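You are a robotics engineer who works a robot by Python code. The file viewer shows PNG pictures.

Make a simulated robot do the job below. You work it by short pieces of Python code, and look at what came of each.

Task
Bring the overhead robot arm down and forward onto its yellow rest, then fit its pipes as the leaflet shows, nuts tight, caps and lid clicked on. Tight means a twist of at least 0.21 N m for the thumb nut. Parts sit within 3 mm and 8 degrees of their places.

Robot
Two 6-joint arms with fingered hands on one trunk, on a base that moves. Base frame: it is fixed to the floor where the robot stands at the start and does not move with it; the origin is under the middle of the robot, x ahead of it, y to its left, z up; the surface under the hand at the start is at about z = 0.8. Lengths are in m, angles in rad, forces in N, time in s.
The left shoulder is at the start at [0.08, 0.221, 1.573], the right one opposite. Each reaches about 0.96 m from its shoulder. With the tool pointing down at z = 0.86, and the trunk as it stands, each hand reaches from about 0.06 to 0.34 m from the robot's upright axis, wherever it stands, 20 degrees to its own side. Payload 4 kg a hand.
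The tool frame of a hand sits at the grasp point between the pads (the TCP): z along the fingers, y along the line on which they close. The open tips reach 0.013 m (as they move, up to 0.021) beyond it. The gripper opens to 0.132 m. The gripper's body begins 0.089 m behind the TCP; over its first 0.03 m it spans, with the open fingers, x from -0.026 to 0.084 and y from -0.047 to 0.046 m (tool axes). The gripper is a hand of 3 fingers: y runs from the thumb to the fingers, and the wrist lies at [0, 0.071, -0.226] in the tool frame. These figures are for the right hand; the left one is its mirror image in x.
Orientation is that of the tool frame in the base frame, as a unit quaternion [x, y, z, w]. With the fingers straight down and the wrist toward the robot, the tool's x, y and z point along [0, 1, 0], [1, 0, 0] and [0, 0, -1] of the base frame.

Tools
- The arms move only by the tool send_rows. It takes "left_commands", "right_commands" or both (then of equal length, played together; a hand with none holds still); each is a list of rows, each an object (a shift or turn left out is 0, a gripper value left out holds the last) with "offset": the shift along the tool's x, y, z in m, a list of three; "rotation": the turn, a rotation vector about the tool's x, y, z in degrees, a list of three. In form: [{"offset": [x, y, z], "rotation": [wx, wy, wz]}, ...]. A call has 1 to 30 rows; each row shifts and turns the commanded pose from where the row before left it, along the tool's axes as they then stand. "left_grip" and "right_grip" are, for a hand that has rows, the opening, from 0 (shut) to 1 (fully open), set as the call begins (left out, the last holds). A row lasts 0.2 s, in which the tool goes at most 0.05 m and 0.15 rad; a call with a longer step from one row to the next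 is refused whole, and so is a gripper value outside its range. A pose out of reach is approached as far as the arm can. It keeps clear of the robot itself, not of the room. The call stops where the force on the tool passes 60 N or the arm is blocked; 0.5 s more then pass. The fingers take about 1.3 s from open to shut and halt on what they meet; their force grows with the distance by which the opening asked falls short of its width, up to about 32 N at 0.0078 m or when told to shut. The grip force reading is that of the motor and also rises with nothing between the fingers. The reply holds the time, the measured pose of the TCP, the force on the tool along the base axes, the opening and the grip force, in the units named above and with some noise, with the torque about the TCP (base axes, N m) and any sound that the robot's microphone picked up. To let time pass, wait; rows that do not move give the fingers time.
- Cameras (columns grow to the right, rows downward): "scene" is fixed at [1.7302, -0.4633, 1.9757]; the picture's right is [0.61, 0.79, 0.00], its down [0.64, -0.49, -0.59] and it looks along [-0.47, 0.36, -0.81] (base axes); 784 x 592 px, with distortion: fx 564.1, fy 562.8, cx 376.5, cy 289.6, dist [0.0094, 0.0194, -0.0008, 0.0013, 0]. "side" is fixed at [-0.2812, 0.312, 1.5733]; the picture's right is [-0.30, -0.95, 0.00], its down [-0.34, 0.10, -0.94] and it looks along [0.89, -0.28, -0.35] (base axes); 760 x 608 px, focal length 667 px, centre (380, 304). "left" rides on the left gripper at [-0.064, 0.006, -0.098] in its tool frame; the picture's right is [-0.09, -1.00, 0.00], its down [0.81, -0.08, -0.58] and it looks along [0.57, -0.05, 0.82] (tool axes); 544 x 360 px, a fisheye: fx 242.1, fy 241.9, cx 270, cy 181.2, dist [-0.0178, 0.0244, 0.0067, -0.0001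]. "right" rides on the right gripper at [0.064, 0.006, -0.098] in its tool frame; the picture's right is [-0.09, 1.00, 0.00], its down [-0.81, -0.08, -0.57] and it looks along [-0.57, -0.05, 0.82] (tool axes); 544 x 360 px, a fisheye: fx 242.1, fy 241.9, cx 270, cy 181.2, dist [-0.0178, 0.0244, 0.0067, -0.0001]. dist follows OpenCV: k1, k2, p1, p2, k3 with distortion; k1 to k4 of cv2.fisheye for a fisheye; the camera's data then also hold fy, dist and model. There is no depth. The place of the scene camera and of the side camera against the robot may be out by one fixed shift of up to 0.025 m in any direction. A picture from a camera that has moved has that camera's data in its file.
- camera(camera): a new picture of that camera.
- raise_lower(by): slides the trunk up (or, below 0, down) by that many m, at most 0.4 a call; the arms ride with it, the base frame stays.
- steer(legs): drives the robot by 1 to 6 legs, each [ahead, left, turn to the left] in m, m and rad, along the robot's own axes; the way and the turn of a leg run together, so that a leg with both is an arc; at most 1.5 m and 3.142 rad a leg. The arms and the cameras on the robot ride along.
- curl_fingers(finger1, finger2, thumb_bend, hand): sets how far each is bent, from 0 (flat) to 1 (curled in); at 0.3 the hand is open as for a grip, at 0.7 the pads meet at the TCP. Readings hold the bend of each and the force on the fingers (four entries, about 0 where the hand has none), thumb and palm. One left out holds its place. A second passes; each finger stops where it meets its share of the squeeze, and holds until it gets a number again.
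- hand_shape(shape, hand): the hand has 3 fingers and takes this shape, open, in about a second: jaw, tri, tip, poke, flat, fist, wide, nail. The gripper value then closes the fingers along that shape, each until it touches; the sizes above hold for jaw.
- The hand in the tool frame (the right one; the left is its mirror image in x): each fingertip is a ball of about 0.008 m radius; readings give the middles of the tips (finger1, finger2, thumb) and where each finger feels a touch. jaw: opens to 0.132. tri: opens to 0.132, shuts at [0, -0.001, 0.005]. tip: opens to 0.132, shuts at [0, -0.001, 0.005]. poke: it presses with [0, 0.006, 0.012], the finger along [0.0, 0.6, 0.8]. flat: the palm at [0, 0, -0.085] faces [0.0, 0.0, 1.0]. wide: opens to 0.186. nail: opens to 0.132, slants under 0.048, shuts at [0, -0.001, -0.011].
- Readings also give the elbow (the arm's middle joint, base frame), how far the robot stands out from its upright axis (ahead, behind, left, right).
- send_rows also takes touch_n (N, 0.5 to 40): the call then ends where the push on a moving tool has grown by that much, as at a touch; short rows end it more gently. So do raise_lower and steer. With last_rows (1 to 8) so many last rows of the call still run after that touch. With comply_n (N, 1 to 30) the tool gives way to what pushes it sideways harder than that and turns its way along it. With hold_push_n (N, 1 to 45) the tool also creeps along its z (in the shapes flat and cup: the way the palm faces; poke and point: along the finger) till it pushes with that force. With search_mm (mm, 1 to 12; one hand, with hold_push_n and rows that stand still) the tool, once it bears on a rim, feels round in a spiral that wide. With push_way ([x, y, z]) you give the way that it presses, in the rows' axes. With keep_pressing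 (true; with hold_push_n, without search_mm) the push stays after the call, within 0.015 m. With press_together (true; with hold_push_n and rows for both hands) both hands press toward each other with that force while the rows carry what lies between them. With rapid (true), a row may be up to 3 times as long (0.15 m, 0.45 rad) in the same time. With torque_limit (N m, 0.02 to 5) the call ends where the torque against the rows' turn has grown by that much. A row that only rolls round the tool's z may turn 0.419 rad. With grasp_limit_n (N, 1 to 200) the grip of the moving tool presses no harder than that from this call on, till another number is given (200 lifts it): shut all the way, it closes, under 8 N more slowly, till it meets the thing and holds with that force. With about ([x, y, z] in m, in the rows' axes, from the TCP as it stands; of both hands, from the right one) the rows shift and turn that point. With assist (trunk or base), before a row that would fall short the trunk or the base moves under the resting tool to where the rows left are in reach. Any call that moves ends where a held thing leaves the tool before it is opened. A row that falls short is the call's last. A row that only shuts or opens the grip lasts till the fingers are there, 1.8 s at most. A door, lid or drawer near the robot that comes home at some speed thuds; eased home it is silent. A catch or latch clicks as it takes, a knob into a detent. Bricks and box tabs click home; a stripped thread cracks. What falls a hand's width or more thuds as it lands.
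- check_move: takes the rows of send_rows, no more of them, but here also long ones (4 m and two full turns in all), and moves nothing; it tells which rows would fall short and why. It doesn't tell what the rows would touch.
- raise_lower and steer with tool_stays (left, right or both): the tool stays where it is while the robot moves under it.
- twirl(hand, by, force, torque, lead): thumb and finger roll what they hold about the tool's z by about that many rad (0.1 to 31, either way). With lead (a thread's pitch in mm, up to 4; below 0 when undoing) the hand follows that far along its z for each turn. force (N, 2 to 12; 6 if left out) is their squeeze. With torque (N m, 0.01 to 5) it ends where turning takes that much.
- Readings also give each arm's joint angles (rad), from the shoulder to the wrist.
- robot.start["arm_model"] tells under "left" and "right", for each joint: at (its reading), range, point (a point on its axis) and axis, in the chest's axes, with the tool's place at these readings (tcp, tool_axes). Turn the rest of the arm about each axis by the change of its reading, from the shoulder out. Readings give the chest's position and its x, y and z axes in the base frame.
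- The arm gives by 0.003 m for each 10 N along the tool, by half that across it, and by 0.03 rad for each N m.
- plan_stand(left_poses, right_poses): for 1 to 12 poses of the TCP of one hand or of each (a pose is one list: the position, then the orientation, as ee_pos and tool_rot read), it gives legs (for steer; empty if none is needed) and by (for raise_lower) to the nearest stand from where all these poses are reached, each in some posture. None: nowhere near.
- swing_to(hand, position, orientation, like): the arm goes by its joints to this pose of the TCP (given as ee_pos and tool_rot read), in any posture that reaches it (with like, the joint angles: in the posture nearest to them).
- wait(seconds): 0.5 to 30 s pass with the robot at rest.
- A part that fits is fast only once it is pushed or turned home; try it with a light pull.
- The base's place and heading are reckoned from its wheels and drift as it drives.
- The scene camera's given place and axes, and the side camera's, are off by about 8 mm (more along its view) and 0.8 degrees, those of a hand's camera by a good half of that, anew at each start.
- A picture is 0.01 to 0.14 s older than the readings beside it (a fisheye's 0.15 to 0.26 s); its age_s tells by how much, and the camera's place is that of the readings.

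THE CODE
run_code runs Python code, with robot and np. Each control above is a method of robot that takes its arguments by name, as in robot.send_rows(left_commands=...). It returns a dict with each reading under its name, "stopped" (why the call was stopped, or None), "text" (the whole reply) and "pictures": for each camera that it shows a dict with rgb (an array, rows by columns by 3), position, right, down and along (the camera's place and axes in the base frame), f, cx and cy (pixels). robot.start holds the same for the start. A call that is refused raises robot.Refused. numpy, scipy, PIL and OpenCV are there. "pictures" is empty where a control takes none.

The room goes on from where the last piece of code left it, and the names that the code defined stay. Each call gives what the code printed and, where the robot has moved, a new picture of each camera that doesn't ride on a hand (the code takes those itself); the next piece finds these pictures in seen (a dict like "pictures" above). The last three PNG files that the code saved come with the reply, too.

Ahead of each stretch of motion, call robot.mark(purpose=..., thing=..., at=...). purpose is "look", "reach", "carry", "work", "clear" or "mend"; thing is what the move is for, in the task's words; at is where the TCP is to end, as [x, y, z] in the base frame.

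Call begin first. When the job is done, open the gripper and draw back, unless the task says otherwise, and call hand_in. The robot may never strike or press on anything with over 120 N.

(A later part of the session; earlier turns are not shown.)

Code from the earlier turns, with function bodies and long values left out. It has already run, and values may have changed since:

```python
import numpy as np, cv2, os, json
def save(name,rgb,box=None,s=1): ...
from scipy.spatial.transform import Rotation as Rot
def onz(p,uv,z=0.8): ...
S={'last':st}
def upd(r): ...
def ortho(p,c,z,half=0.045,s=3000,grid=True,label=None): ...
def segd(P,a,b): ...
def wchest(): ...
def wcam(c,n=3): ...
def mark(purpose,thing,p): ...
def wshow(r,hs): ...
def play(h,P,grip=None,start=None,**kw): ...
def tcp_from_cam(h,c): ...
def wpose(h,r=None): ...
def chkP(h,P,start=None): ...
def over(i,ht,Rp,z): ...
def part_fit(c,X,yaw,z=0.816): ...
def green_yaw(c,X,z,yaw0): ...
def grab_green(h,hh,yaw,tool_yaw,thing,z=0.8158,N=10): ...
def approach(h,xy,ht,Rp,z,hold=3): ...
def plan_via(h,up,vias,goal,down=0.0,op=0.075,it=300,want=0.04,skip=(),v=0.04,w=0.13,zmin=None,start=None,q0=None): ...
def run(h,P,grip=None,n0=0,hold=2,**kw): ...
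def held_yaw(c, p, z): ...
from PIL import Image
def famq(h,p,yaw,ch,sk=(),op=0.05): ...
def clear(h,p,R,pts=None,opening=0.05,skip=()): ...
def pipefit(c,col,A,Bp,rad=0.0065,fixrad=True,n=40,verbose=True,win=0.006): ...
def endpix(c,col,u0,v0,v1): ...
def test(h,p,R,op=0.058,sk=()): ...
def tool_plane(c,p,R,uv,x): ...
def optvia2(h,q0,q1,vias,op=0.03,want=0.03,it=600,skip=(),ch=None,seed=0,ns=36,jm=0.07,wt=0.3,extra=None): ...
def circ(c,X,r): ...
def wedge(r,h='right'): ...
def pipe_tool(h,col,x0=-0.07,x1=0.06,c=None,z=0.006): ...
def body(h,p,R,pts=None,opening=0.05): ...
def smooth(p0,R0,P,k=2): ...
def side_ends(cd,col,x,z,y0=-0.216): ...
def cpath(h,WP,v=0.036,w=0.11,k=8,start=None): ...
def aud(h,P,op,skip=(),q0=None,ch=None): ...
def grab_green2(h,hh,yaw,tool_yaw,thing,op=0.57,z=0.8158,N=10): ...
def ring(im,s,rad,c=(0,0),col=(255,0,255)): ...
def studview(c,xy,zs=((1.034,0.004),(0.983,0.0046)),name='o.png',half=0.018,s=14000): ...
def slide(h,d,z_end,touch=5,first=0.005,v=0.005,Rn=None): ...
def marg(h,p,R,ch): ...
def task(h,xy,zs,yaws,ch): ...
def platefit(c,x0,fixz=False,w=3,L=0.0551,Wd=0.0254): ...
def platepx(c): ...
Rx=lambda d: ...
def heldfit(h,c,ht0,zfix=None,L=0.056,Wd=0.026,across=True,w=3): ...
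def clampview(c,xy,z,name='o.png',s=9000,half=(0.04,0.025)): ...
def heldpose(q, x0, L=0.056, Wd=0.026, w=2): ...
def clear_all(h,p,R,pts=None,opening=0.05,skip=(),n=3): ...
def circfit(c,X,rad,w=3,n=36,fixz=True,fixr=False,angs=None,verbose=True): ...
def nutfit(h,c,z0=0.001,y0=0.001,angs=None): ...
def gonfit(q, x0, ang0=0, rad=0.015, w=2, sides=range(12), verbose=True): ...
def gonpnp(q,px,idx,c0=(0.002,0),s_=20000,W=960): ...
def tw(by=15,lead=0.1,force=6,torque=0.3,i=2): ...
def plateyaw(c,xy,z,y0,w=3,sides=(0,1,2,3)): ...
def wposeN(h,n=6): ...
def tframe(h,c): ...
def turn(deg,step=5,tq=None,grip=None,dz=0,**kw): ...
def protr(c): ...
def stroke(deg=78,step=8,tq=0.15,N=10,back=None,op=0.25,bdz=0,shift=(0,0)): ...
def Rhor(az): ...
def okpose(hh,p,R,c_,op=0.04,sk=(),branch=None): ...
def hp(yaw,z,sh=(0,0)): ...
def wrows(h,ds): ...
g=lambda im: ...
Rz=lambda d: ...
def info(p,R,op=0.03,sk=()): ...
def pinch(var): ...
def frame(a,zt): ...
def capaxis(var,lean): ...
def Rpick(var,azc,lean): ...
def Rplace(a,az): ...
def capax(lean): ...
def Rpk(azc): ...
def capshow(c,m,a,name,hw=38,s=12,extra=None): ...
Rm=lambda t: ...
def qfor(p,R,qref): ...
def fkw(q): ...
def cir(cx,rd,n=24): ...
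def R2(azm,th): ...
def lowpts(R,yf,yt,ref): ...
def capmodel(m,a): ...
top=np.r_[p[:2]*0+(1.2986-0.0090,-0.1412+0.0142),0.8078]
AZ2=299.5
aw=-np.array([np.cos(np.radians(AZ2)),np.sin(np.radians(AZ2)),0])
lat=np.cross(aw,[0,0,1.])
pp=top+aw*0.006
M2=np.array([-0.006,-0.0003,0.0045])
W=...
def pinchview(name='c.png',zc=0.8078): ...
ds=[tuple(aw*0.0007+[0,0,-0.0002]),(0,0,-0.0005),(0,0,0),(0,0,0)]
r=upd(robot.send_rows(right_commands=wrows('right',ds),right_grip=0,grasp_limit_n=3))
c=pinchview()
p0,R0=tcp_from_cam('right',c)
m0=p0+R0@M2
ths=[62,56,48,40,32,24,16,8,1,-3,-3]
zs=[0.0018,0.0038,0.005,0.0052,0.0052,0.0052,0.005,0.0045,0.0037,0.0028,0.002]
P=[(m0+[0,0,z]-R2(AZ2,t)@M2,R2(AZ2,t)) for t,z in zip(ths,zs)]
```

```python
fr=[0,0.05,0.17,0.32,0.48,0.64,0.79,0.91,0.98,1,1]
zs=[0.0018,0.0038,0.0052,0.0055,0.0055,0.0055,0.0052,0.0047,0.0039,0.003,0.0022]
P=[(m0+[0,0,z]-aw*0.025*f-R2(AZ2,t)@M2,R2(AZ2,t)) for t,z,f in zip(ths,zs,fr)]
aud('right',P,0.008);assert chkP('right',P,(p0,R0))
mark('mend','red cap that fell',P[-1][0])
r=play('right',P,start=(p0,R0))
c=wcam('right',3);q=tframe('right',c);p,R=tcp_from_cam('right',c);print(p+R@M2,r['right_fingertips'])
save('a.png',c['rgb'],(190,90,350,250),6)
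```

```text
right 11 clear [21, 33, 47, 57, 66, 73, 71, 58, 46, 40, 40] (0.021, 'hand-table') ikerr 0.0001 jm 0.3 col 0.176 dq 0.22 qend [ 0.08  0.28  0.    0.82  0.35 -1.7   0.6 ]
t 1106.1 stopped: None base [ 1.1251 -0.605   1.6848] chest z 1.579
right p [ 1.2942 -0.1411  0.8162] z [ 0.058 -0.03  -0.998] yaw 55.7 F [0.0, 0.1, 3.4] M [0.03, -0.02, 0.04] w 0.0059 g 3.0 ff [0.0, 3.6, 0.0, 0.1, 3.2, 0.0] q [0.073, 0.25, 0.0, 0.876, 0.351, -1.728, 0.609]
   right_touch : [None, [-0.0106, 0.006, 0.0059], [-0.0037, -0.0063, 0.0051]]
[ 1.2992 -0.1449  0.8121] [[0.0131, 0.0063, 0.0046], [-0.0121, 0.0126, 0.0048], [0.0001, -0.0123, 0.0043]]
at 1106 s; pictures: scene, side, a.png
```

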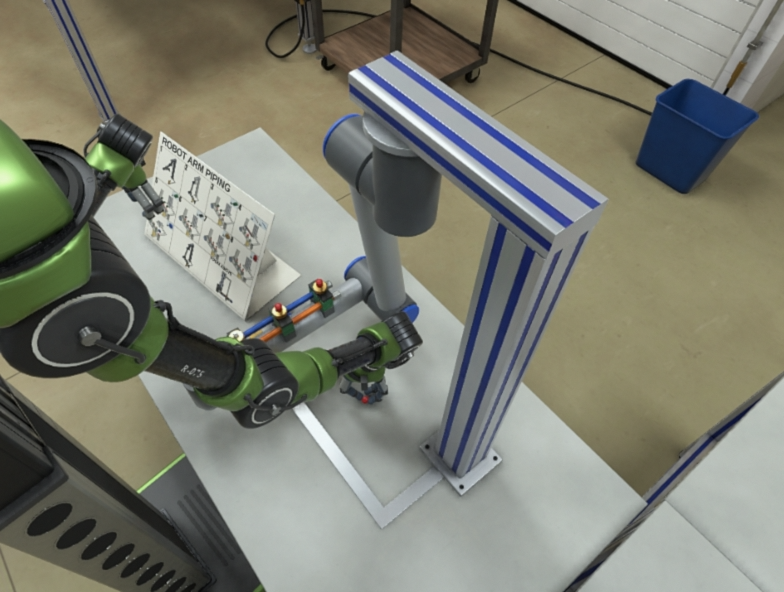

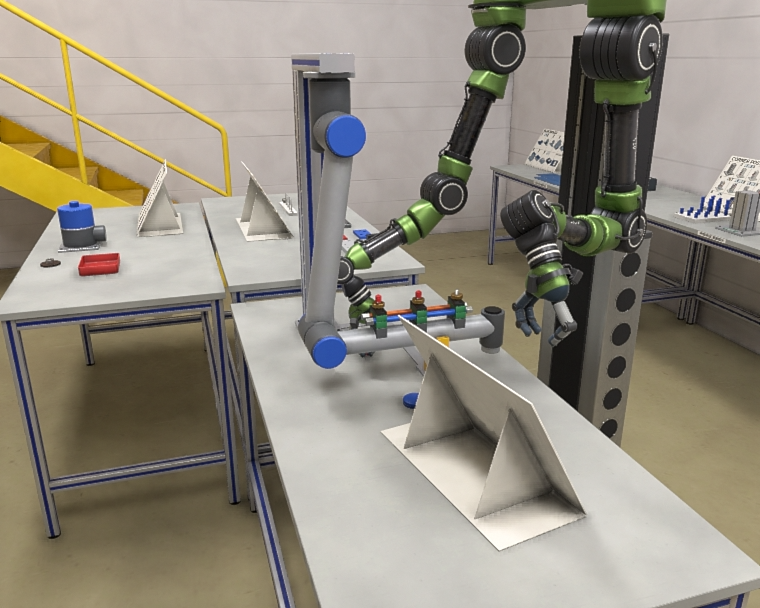

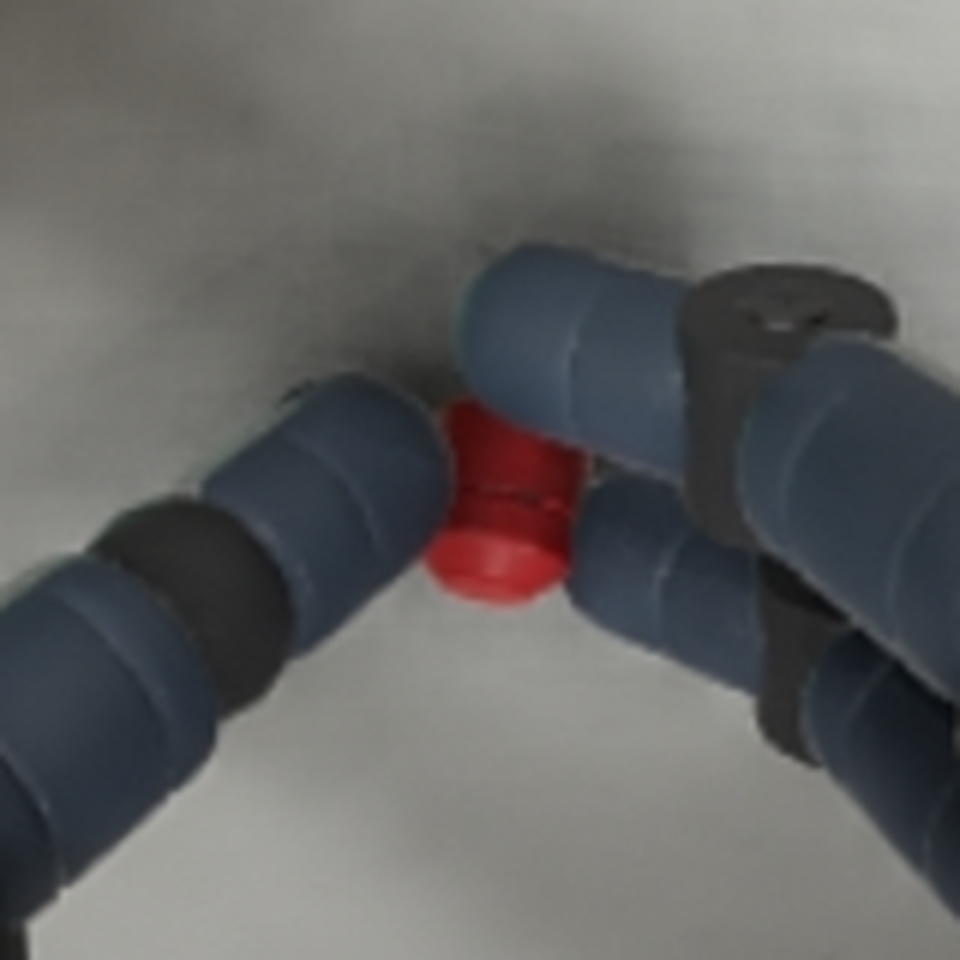

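```python
rw=wrows('right',[(0,0,0.001),(0,0,0)])
r=upd(robot.send_rows(right_commands=rw));print(r['right_contact_force'],r['right_grasp_force'])
r=upd(robot.send_rows(right_commands=[{},{},{}],right_grip=0.19));wshow(r,['right'])
c=wcam('right',5);q=tframe('right',c);p,R=tcp_from_cam('right',c);print(p+R@M2,r['right_fingertips'])
save('a.png',c['rgb'],(190,90,350,250),6)
studview(c,p[:2],((0.8155,0.0038),(0.800,0.0075)),'o.png',half=0.024,s=10000)
```

```text
[-0.1, 1.2, 2.8] 3.0
t 1108.1 stopped: None base [ 1.1251 -0.605   1.6848] chest z 1.5789
right p [ 1.2933 -0.1402  0.8171] z [ 0.058 -0.03  -0.998] yaw 55.6 F [0.8, -0.6, 0.2] M [-0.02, 0.0, -0.01] w 0.0251 g 0.1 ff [0.0, 0.1, 0.0, 0.0, 0.0, 0.0] q [0.073, 0.25, 0.0, 0.874, 0.353, -1.726, 0.607]
   left_mean force : [0.11, -0.01, -0.03]
   right_mean force : [0.11, 0.26, 0.52]
[ 1.2984 -0.1439  0.813 ] [[0.0125, 0.0203, 0.0053], [-0.0118, 0.0209, 0.0053], [-0.0008, -0.0215, 0.004]]
at 1108 s; pictures: scene, side, a.png, o.png
```

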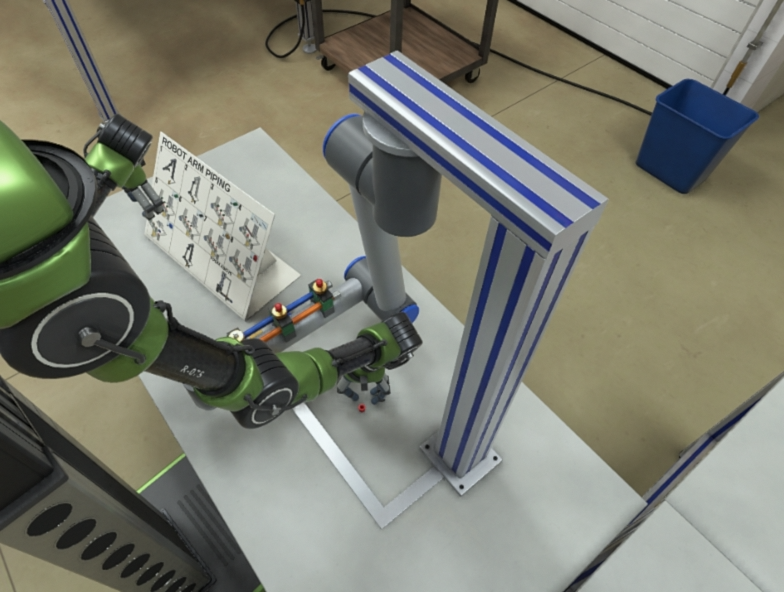

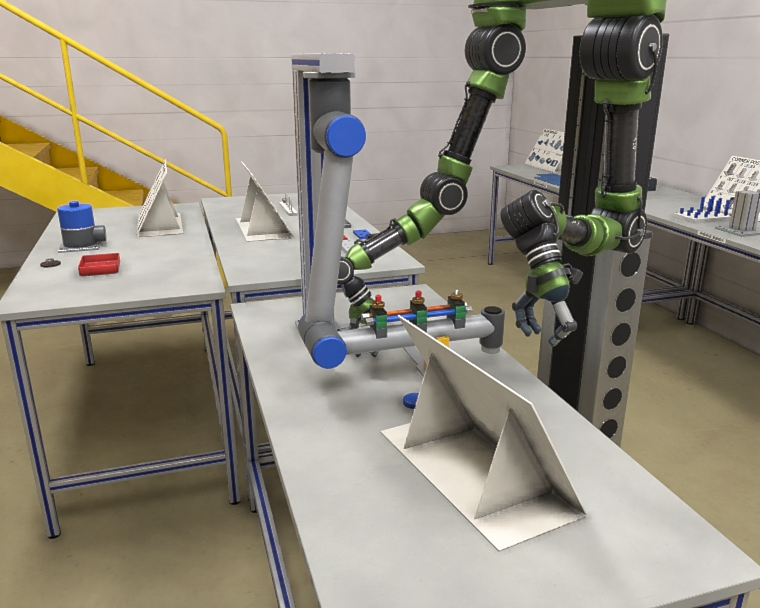

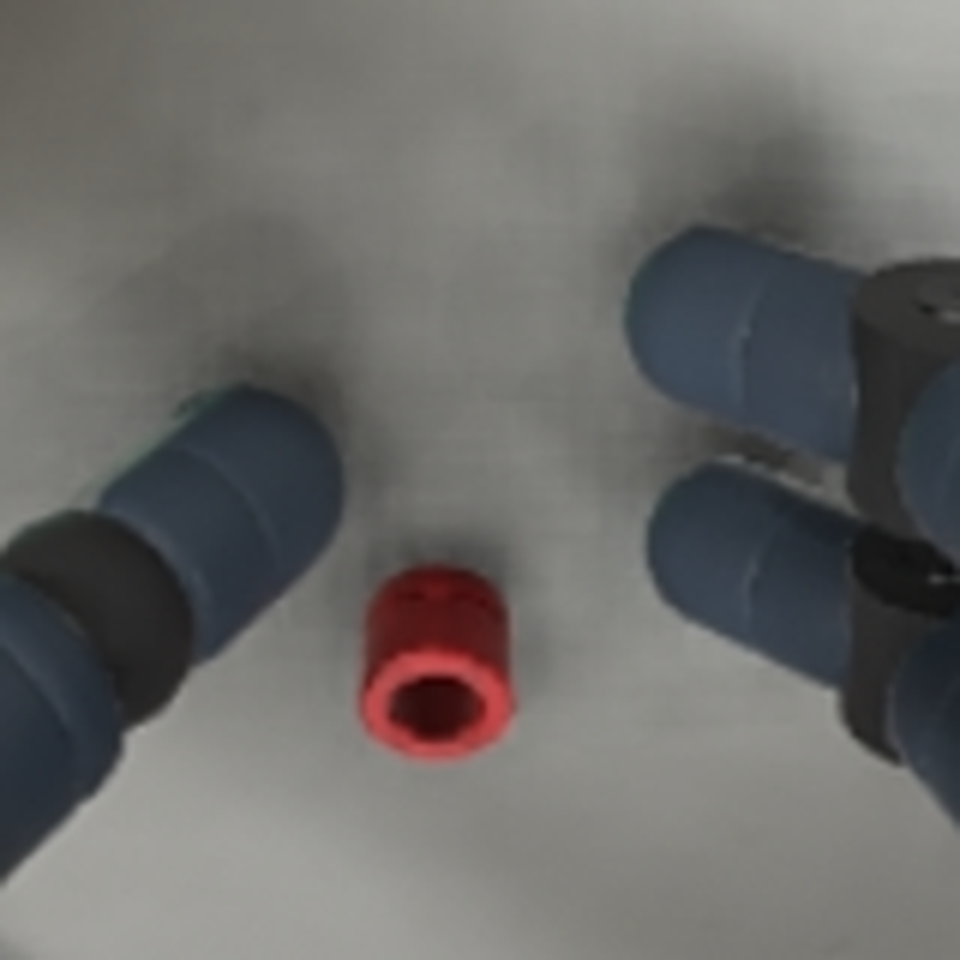

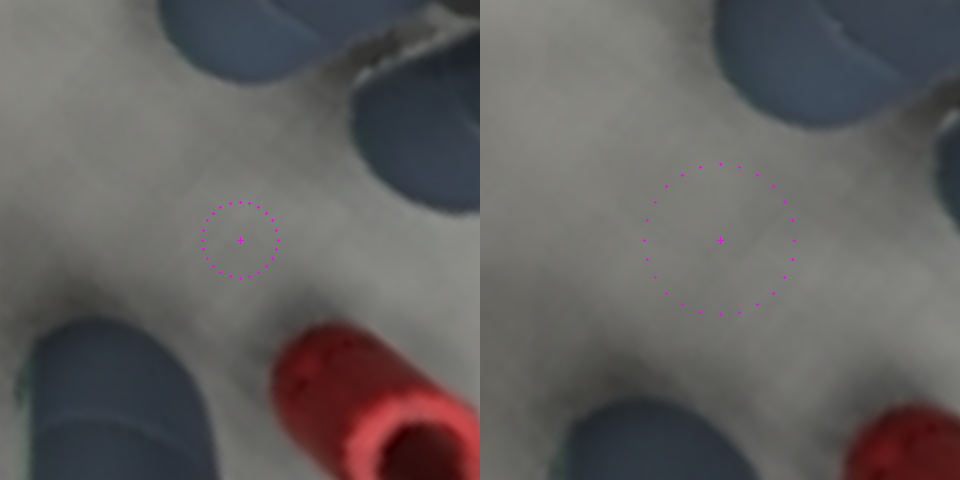

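```python
X=onz(c,(190+437/6,90+703/6),0.8155);print(X)
studview(c,X[:2],((0.8155,0.0073),(0.800,0.0038)),'o.png',half=0.018,s=11000)
ci=X[:2]
def R2r(azm,th,roll=0):
    h=np.array([np.cos(np.radians(azm)),np.sin(np.radians(azm)),0]);return Rot.from_rotvec(h*np.radians(roll)).as_matrix()@R2(azm,th)
ch=wchest()
for azm in (255,265,275,285):
    print(azm)
    for th_,dy in ((68,0),(-14,0),(68,-0.03),(-14,-0.03),(-14,-0.06)):
        R=R2(azm,th_);p=np.r_[ci+[0,dy],0.8125]-R@M2
        print('    ',th_,dy,[(x[0],float(x[1]),float(x[2]),x[3]) for x in info(p,R,0.01) if x[0][5]<0])
for th_,ro in ((63,0),(68,0),(68,5),(68,-5),(72,5),(72,-5),(-8,0),(-14,0)):
    R=R2r(275,th_,ro);print(th_,ro,lowpts(R,0.0126,-0.0123,M2),'n1',round(float((R@(np.array([0.018,0.006,0.0156])-M2))[2]*1000),1),'n1open',round(float((R@(np.array([0.017,0.017,0.0156])-M2))[2]*1000),1))
```

```text
[ 1.3116 -0.1624  0.8155]
255
     68 0 [([-0.08, -0.3, 0.0, 1.05, 2.32, -0.3, -1.02], 0.55, 0.116, (0.011, 'hand-table'))]
     -14 0 [([0.23, 0.27, 0.0, 0.8, 0.66, -1.57, 1.16], 0.44, 0.301, (0.031, 'wrist-post'))]
     68 -0.03 [([-0.14, -0.36, 0.0, 1.08, 2.5, -0.3, -1.17], 0.36, 0.11, (0.011, 'hand-table'))]
     -14 -0.03 [([0.24, 0.16, 0.0, 0.95, 0.65, -1.61, 1.18], 0.4, 0.264, (0.04, 'wrist-post'))]
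     -14 -0.06 [([0.25, 0.07, 0.0, 1.07, 0.65, -1.64, 1.19], 0.37, 0.23, (0.055, 'wrist-post'))]
265
     68 0 [([0.19, -0.3, 0.0, 1.05, 1.71, -0.58, -0.71], 0.86, 0.103, (0.011, 'hand-table'))]
     -14 0 [([0.2, 0.31, 0.0, 0.73, 0.59, -1.62, 1.05], 0.38, 0.315, (0.042, 'cam-elbow'))]
     68 -0.03 [([0.21, -0.36, 0.0, 1.08, 1.73, -0.6, -0.75], 0.79, 0.083, (0.011, 'hand-table'))]
     -14 -0.03 [([0.2, 0.2, 0.0, 0.9, 0.58, -1.67, 1.08], 0.34, 0.275, (0.049, 'wrist-post'))]
     -14 -0.06 [([0.21, 0.1, 0.0, 1.03, 0.58, -1.7, 1.09], 0.31, 0.241, (0.061, 'wrist-post'))]
275
     68 0 [([0.42, -0.26, 0.0, 1.02, 1.41, -0.86, -0.7], 0.89, 0.109, (0.011, 'hand-table'))]
     -14 0 [([0.16, 0.35, 0.0, 0.68, 0.51, -1.67, 0.94], 0.34, 0.326, (0.037, 'cam-elbow'))]
     68 -0.03 [([0.49, -0.32, 0.0, 1.06, 1.38, -0.9, -0.74], 0.83, 0.086, (0.011, 'hand-table'))]
     -14 -0.03 [([0.16, 0.22, 0.0, 0.86, 0.51, -1.72, 0.97], 0.28, 0.284, (0.062, 'wrist-post'))]
     -14 -0.06 [([0.17, 0.12, 0.0, 1.0, 0.51, -1.76, 0.99], 0.25, 0.249, (0.071, 'wrist-post'))]
285
     68 0 [([0.57, -0.2, 0.0, 0.98, 1.2, -1.08, -0.76], 0.93, 0.131, (0.011, 'hand-table'))]
     -14 0 [([0.12, 0.38, 0.0, 0.63, 0.42, -1.7, 0.83], 0.31, 0.334, (0.038, 'cam-elbow'))]
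     68 -0.03 [([0.66, -0.26, 0.0, 1.02, 1.16, -1.13, -0.8], 0.88, 0.11, (0.011, 'hand-table'))]
     -14 -0.03 [([0.12, 0.25, 0.0, 0.83, 0.43, -1.77, 0.86], 0.24, 0.291, (0.065, 'cam-elbow'))]
     -14 -0.06 [([0.12, 0.14, 0.0, 0.97, 0.43, -1.8, 0.88], 0.2, 0.254, (0.073, 'hand-table'))]
63 0 {'f2': -7.7, 'f1': 11.3, 'th': -7.8, 'n2': -8.5, 'nt': -8.8, 'tD': -9.5, 'tP': -7.2, 'tM': 12.0, 'fD': 4.5, 'fP': 23.2, 'body': 10.3} n1 16.6 n1open 20.2
68 0 {'f2': -7.7, 'f1': 12.1, 'th': -7.8, 'n2': -7.8, 'nt': -8.1, 'tD': -10.9, 'tP': -11.0, 'tM': 4.9, 'fD': 3.5, 'fP': 19.7, 'body': 2.2} n1 18.3 n1open 22.1
68 5 {'f2': -6.5, 'f1': 12.4, 'th': -9.0, 'n2': -6.3, 'nt': -9.0, 'tD': -13.5, 'tP': -15.1, 'tM': 1.2, 'fD': 6.0, 'fP': 23.0, 'body': 1.5} n1 17.9 n1open 22.5
68 -5 {'f2': -9.0, 'f1': 11.7, 'th': -6.6, 'n2': -9.2, 'nt': -7.1, 'tD': -8.4, 'tP': -6.9, 'tM': 8.4, 'fD': 1.0, 'fP': 16.1, 'body': 2.6} n1 18.7 n1open 21.5
72 5 {'f2': -6.5, 'f1': 12.9, 'th': -9.0, 'n2': -5.7, 'nt': -8.4, 'tD': -14.6, 'tP': -18.1, 'tM': -4.5, 'fD': 5.2, 'fP': 20.0, 'body': -5.2} n1 19.2 n1open 23.9
72 -5 {'f2': -9.0, 'f1': 12.3, 'th': -6.7, 'n2': -8.6, 'nt': -6.5, 'tD': -9.5, 'tP': -10.0, 'tM': 2.7, 'fD': 0.1, 'fP': 13.1, 'body': -4.1} n1 20.0 n1open 22.9
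-8 0 {'f2': -8.0, 'f1': -11.4, 'th': -7.8, 'n2': -9.7, 'nt': -10.0, 'tD': 5.9, 'tP': 30.6, 'tM': 69.0, 'fD': 4.8, 'fP': 36.5, 'body': 60.6} n1 -14.5 n1open -14.7
-14 0 {'f2': -8.1, 'f1': -13.6, 'th': -7.8, 'n2': -9.1, 'nt': -9.3, 'tD': 6.3, 'tP': 31.4, 'tM': 68.6, 'fD': 3.7, 'fP': 34.1, 'body': 57.9} n1 -16.8 n1open -17.4
at 1108 s; pictures: o.png
```

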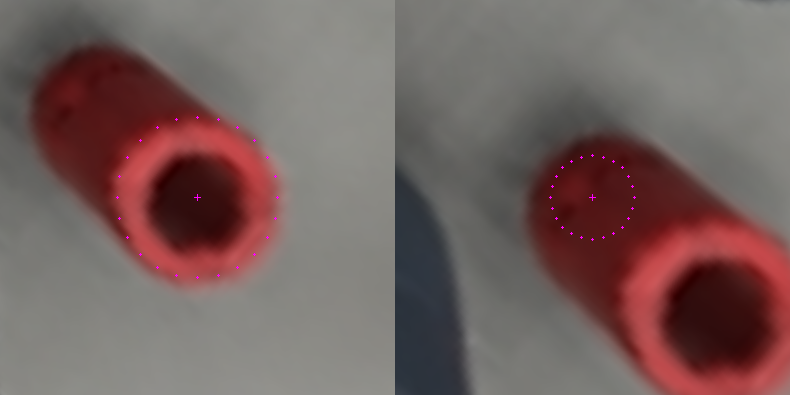

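```python
ci=np.array([1.3116,-0.1627]);AZ3=277
p0,R0=tcp_from_cam('right',c);m0=p0+R0@M2
n=12;P=[]
ths=[-1,4,11,18,25,32,39,46,53,60,65,67];fs=[0,0.03,0.12,0.24,0.37,0.5,0.63,0.75,0.86,0.94,0.99,1];zs=[0.8145,0.816,0.817,0.817,0.817,0.817,0.8168,0.8165,0.816,0.8155,0.815,0.8148]
for t,f,z in zip(ths,fs,zs):
    w=(t+3)/70;R=R2r(299.5+(AZ3-299.5)*w,t,-3*w);P.append((np.r_[m0[:2]+(ci-m0[:2])*f,z]-R@M2,R))
P+=[P[-1]]*2
tips=np.array([[0.012,0.019,0.005],[-0.012,0.019,0.005],[0,-0.02,0.004],[0,-0.037,-0.011],[-0.012,0.036,-0.01],[0.012,0.019,0.0155],[-0.012,0.019,0.0155]])
for p_,R_ in P[:12]: print(((segd(p_+tips@R_.T,np.r_[ci,0.802],np.r_[ci,0.8115])-0.0074-np.array([8,8,8,9.5,9.5,5,5])*1e-3)*1000).round(1),min(lowpts(R_,0.019,-0.02,M2).values()))
aud('right',P,0.02);assert chkP('right',P,(p0,R0))
mark('mend','red cap that fell',P[-1][0])
r=play('right',P,grip=0.16,start=(p0,R0),touch_n=4)
c=pinchview(zc=0.8155)
```

```text
[32.6 16.  14.8 27.2 33.2 35.5 18.9] -10.8
[32.1 15.3 14.9 27.4 32.4 35.5 18.7] -11.4
[30.2 13.4 14.2 27.  30.4 34.1 17.6] -12.0
[27.5 11.1 12.9 26.1 27.9 31.9 16. ] -12.5
[24.7  8.9 11.4 25.3 25.8 29.4 14.4] -12.8
[21.9  7.1 10.1 24.8 24.4 26.8 13. ] -12.9
[19.4  5.8  8.7 24.4 23.5 24.4 11.8] -12.8
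[17.3  5.1  7.6 24.1 23.1 22.2 11. ] -12.5
[15.6  4.9  6.5 23.8 23.3 20.4 10.5] -12.0
[14.6  5.1  5.8 23.6 23.6 19.2 10.4] -11.4
[14.   5.3  5.2 23.4 23.9 18.5 10.5] -11.4
[13.8  5.4  5.1 23.3 23.9 18.4 10.5] -12.0
right 14 clear [44, 52, 66, 78, 74, 68, 60, 51, 40, 29, 20, 16, 16, 16] (0.016, 'hand-table') ikerr 0.0001 jm 0.29 col 0.109 dq 0.21 qend [ 0.49 -0.25  0.    1.02  1.33 -0.97 -0.66]
t 1111.8 stopped: None base [ 1.1251 -0.605   1.6848] chest z 1.5799
right p [ 1.3096 -0.1637  0.821 ] z [-0.095  0.915 -0.393] yaw 15.8 F [-0.1, 0.9, -0.4] M [-0.02, 0.01, -0.02] w 0.021 g 0.0 ff [0.0, 0.0, 0.0, 0.0, 0.0, 0.0] q [0.489, -0.258, 0.0, 1.037, 1.337, -0.965, -0.663]
   left_mean force : [0.12, -0.27, -0.11]
   right_mean force : [0.21, -0.09, 0.09]
M [ 1.3116 -0.1615  0.814 ] [array([ 1.3198, -0.1508,  0.8356]), array([ 1.3301, -0.1582,  0.8155]), array([ 1.2915, -0.1654,  0.8117])]
at 1112 s; pictures: scene, side, c.png
```

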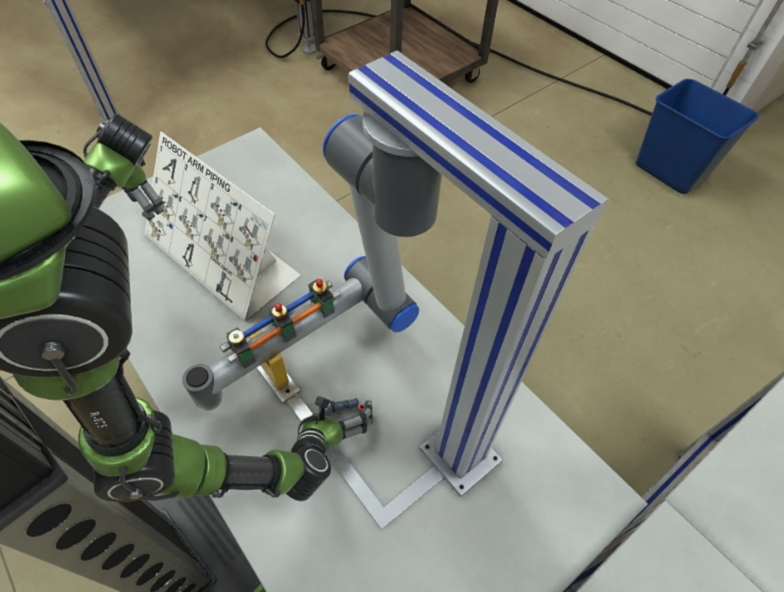

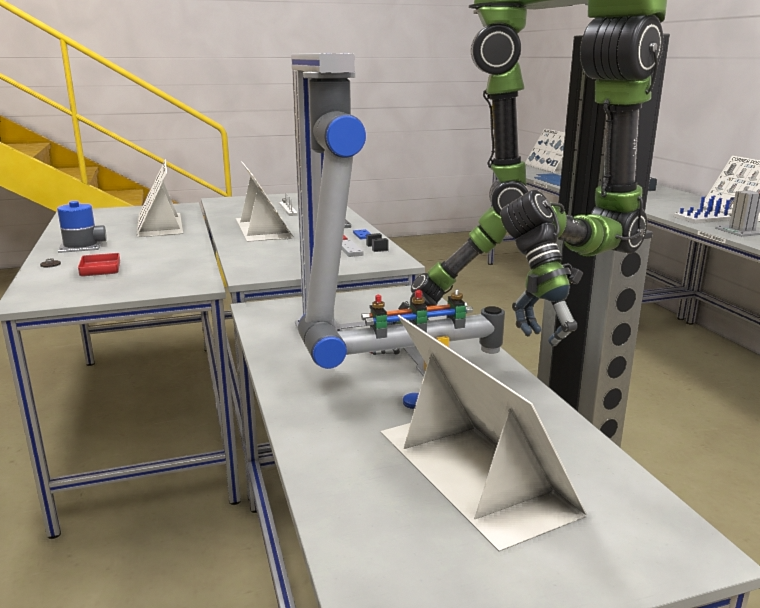

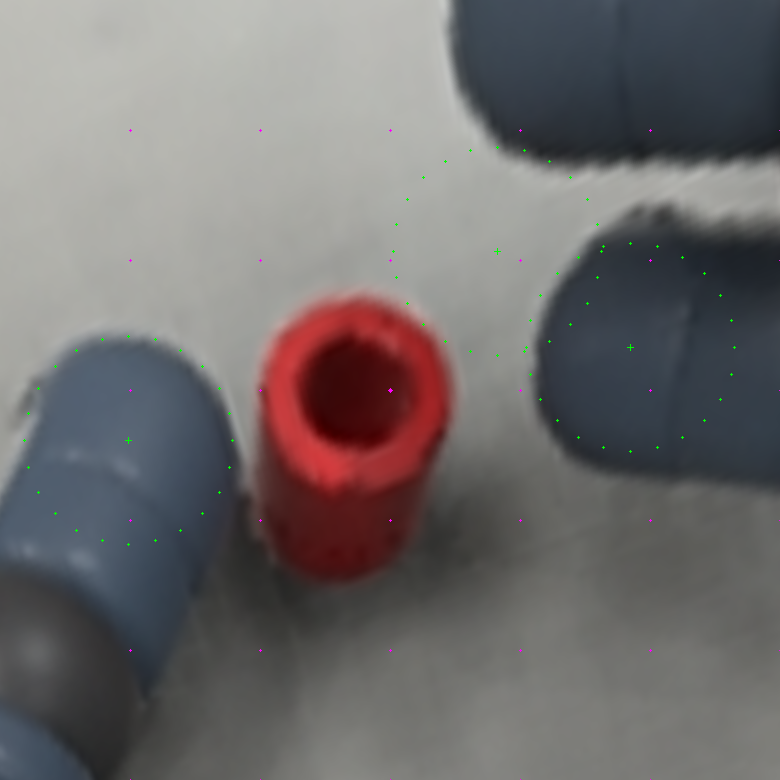

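```python
r=upd(robot.send_rows(right_commands=wrows('right',[(-0.0014,0,-0.0003),(-0.001,0,-0.0007),(0,0,-0.0005)])))
r=upd(robot.send_rows(right_commands=wrows('right',[(0,0,-0.0008)]*6),right_grip=0.115,touch_n=2.5));wshow(r,['right'])
p,R=wpose('right');tt=[t for t in r.get('right_touch',[]) if t];zt=min([(p+R@np.array(t))[2] for t in tt]) if tt else 0.800;print('table',zt)
c=pinchview(zc=zt+0.0155)
```

```text
t 1114.7 stopped: stopped in row 6 (right hand): the force on the tool changed by as much as was asked; the commanded pose now lies on the row's line, as far along as the tool got base [ 1.1251 -0.605   1.6848] chest z 1.5799
right p [ 1.3081 -0.1633  0.8175] z [-0.094  0.915 -0.392] yaw 15.6 F [-1.1, 0.6, 1.9] M [0.03, 0.05, 0.0] w 0.0143 g 0.0 ff [0.0, 0.0, 0.0, 0.0, 2.2, 0.1] q [0.478, -0.243, 0.0, 0.998, 1.36, -0.955, -0.688]
   right_touch : [None, None, [-0.0051, -0.0192, 0.0135]]
   stopped in row 6 (right hand) : the force on the tool changed by as much as was asked; the commanded pose now lies on the row's line, as far along as the tool got
table 0.8008490065766204
M [ 1.3101 -0.1612  0.8106] [array([ 1.3169, -0.1505,  0.8314]), array([ 1.3268, -0.158 ,  0.8103]), array([ 1.2938, -0.1639,  0.8101])]
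at 1115 s; pictures: scene, side, c.png
```

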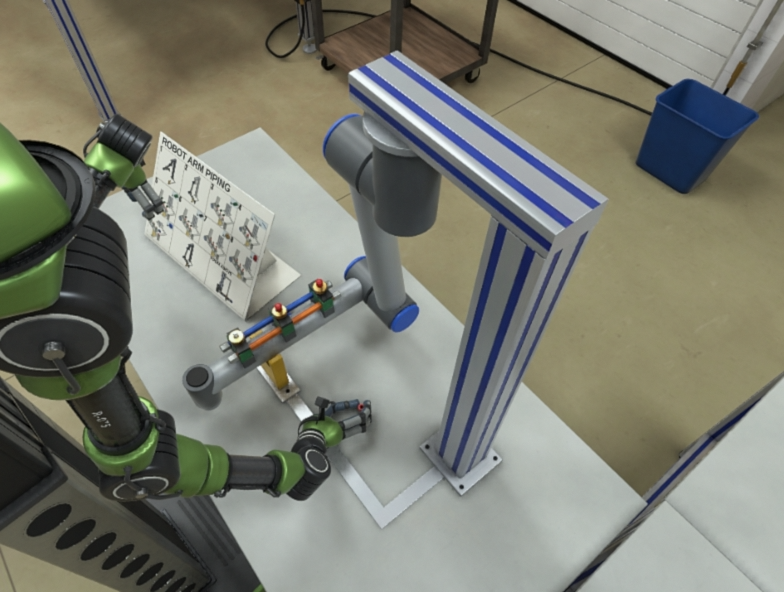

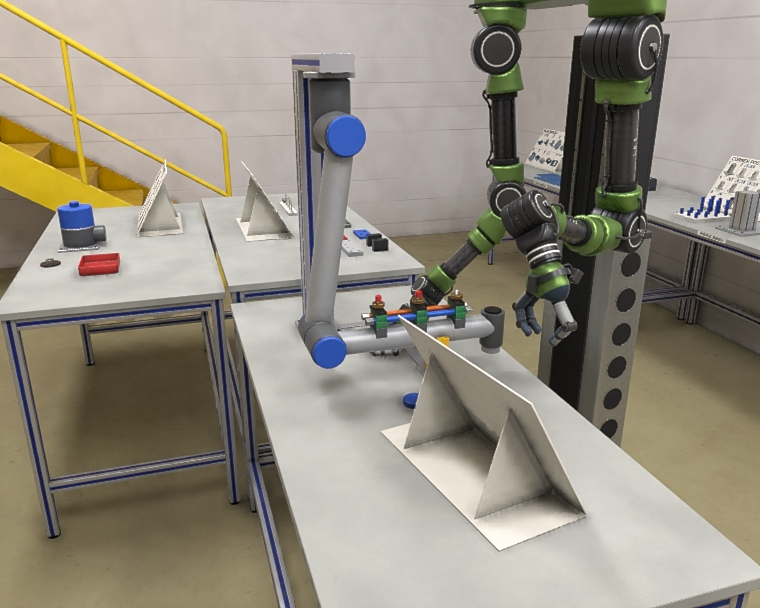

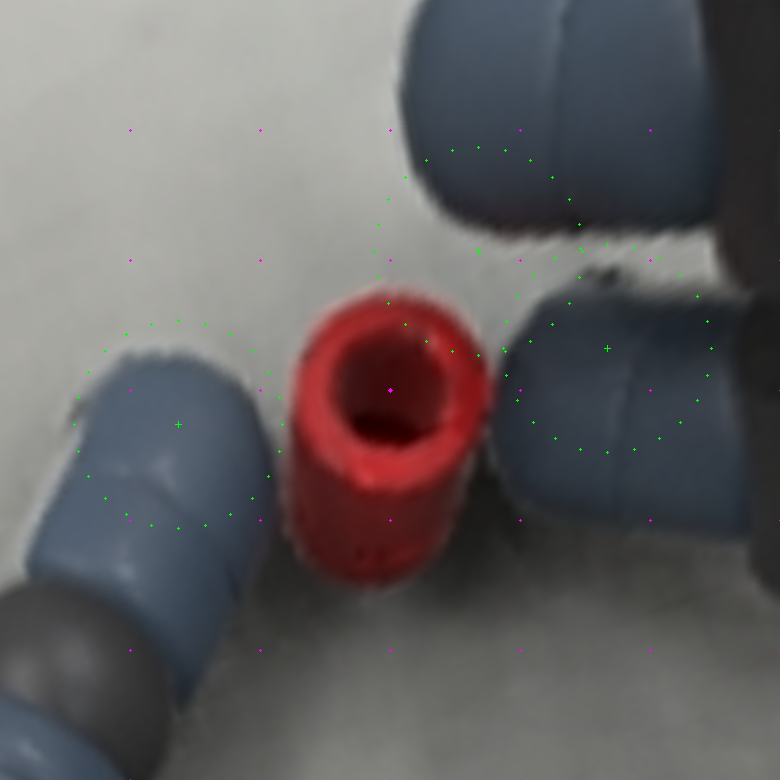

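```python
r=upd(robot.send_rows(right_commands=wrows('right',[(0,-0.0002,0.0006),(0,0,0),(0,0,0),(0,0,0)]),right_grip=0,grasp_limit_n=2));wshow(r,['right'])
assert min(r['right_finger forces'][1],r['right_finger forces'][4])>1.0
p0,R0=wpose('right');m0=p0+R0@M2;hh=np.array([np.cos(np.radians(AZ3)),np.sin(np.radians(AZ3)),0])
ths=[66,60,52,44,36,28,20,12,4,-2,-3];zs=[0.8125,0.814,0.8145,0.8145,0.8145,0.8145,0.8143,0.814,0.8135,0.813,0.8126]
P=[]
for t,z,f in zip(ths,zs,fr):
    R=R2r(AZ3,t,-3*(t+3)/70);P.append((np.r_[(m0+hh*0.012*f)[:2],z]-R@M2,R))
P+=[P[-1]]
assert chkP('right',P,(p0,R0))
r=play('right',P,start=(p0,R0))
c=wcam('right',3);p,R=tcp_from_cam('right',c);print(p+R@M2,r['right_fingertips'])
save('a.png',c['rgb'],(190,90,350,250),6)
```

```text
t 1116.0 stopped: None base [ 1.1251 -0.605   1.6848] chest z 1.5799
right p [ 1.3073 -0.1651  0.8175] z [-0.097  0.915 -0.393] yaw 15.8 F [-1.1, -0.3, 0.5] M [-0.01, 0.03, 0.01] w 0.0052 g 2.1 ff [0.0, 2.2, 0.0, 0.0, 2.2, 0.0] q [0.478, -0.246, 0.0, 1.005, 1.356, -0.955, -0.684]
   left_mean force : [-0.08, 0.19, -0.03]
   right_mean force : [0.02, 0.21, -0.32]
   right_touch : [None, [-0.0082, 0.0079, 0.0065], [-0.0032, -0.0063, 0.0064]]
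t 1118.8 stopped: None base [ 1.1251 -0.605   1.6848] chest z 1.5795
right p [ 1.307  -0.1706  0.816 ] z [ 0.042 -0.049 -0.998] yaw 33.1 F [-0.4, -0.3, 0.4] M [0.0, -0.02, -0.01] w 0.0061 g 1.8 ff [0.1, 1.8, 0.0, 0.0, 2.0, 0.0] q [0.166, 0.103, 0.0, 1.07, 0.508, -1.656, 0.878]
   right_touch : [None, [-0.0073, 0.008, 0.0072], [-0.0026, -0.0057, 0.0052]]
[ 1.3102 -0.176   0.8119] [[0.0117, 0.007, 0.003], [-0.0117, 0.0133, 0.0062], [0.0005, -0.0132, 0.0036]]
at 1119 s; pictures: scene, side, a.png
```

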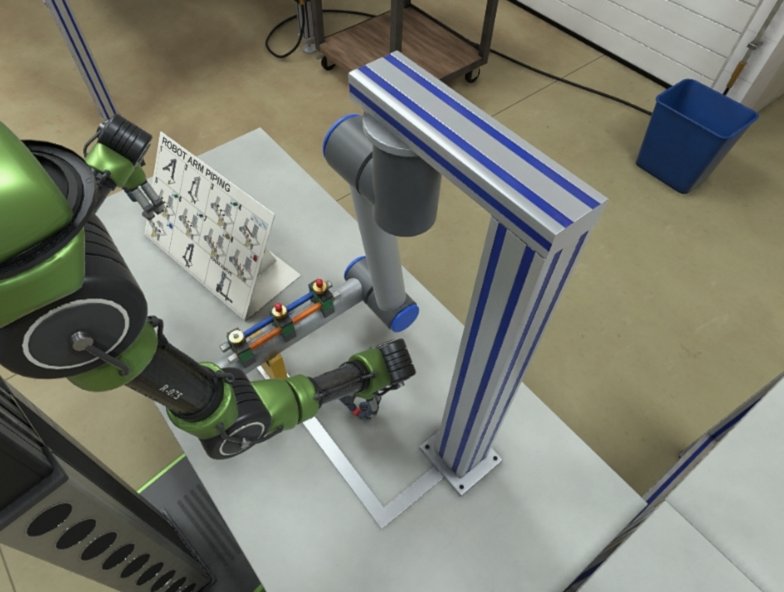

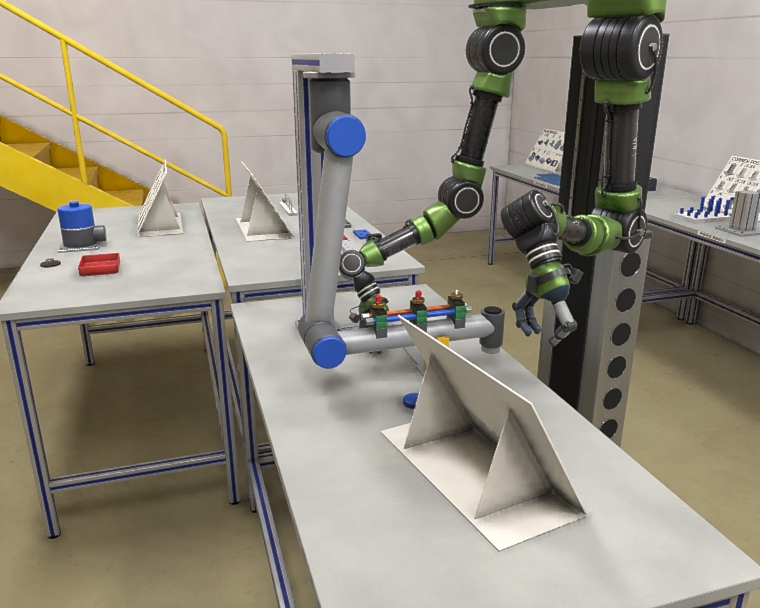

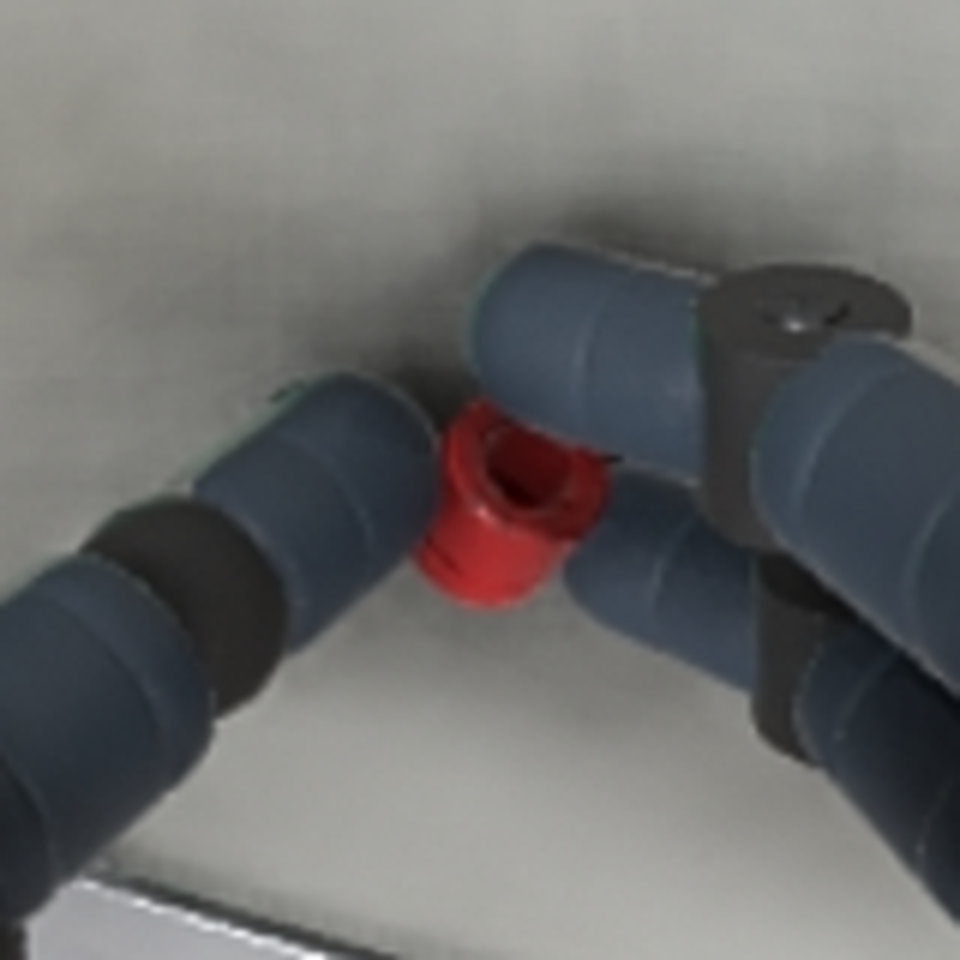

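```python
r=upd(robot.send_rows(right_commands=[{},{},{}],right_grip=0.16));wshow(r,['right'])
c=pinchview(zc=0.807)
save('a.png',c['rgb'],(190,90,350,250),6)
```

```text
t 1120.3 stopped: None base [ 1.1251 -0.605   1.6848] chest z 1.5795
right p [ 1.3069 -0.1702  0.8159] z [ 0.041 -0.048 -0.998] yaw 33.1 F [-0.7, -0.1, -0.2] M [0.05, -0.01, -0.02] w 0.0199 g 0.1 ff [0.0, 0.0, 0.1, 0.0, 0.0, 0.1] q [0.166, 0.103, 0.0, 1.07, 0.51, -1.655, 0.878]
   left_mean force : [-0.11, -0.16, -0.13]
   right_mean force : [0.03, 0.06, -0.12]
M [ 1.3101 -0.1756  0.8118] [array([ 1.3159, -0.1512,  0.8102]), array([ 1.3294, -0.1702,  0.8115]), array([ 1.2902, -0.1814,  0.8118])]
at 1120 s; pictures: scene, side, c.png, a.png
```

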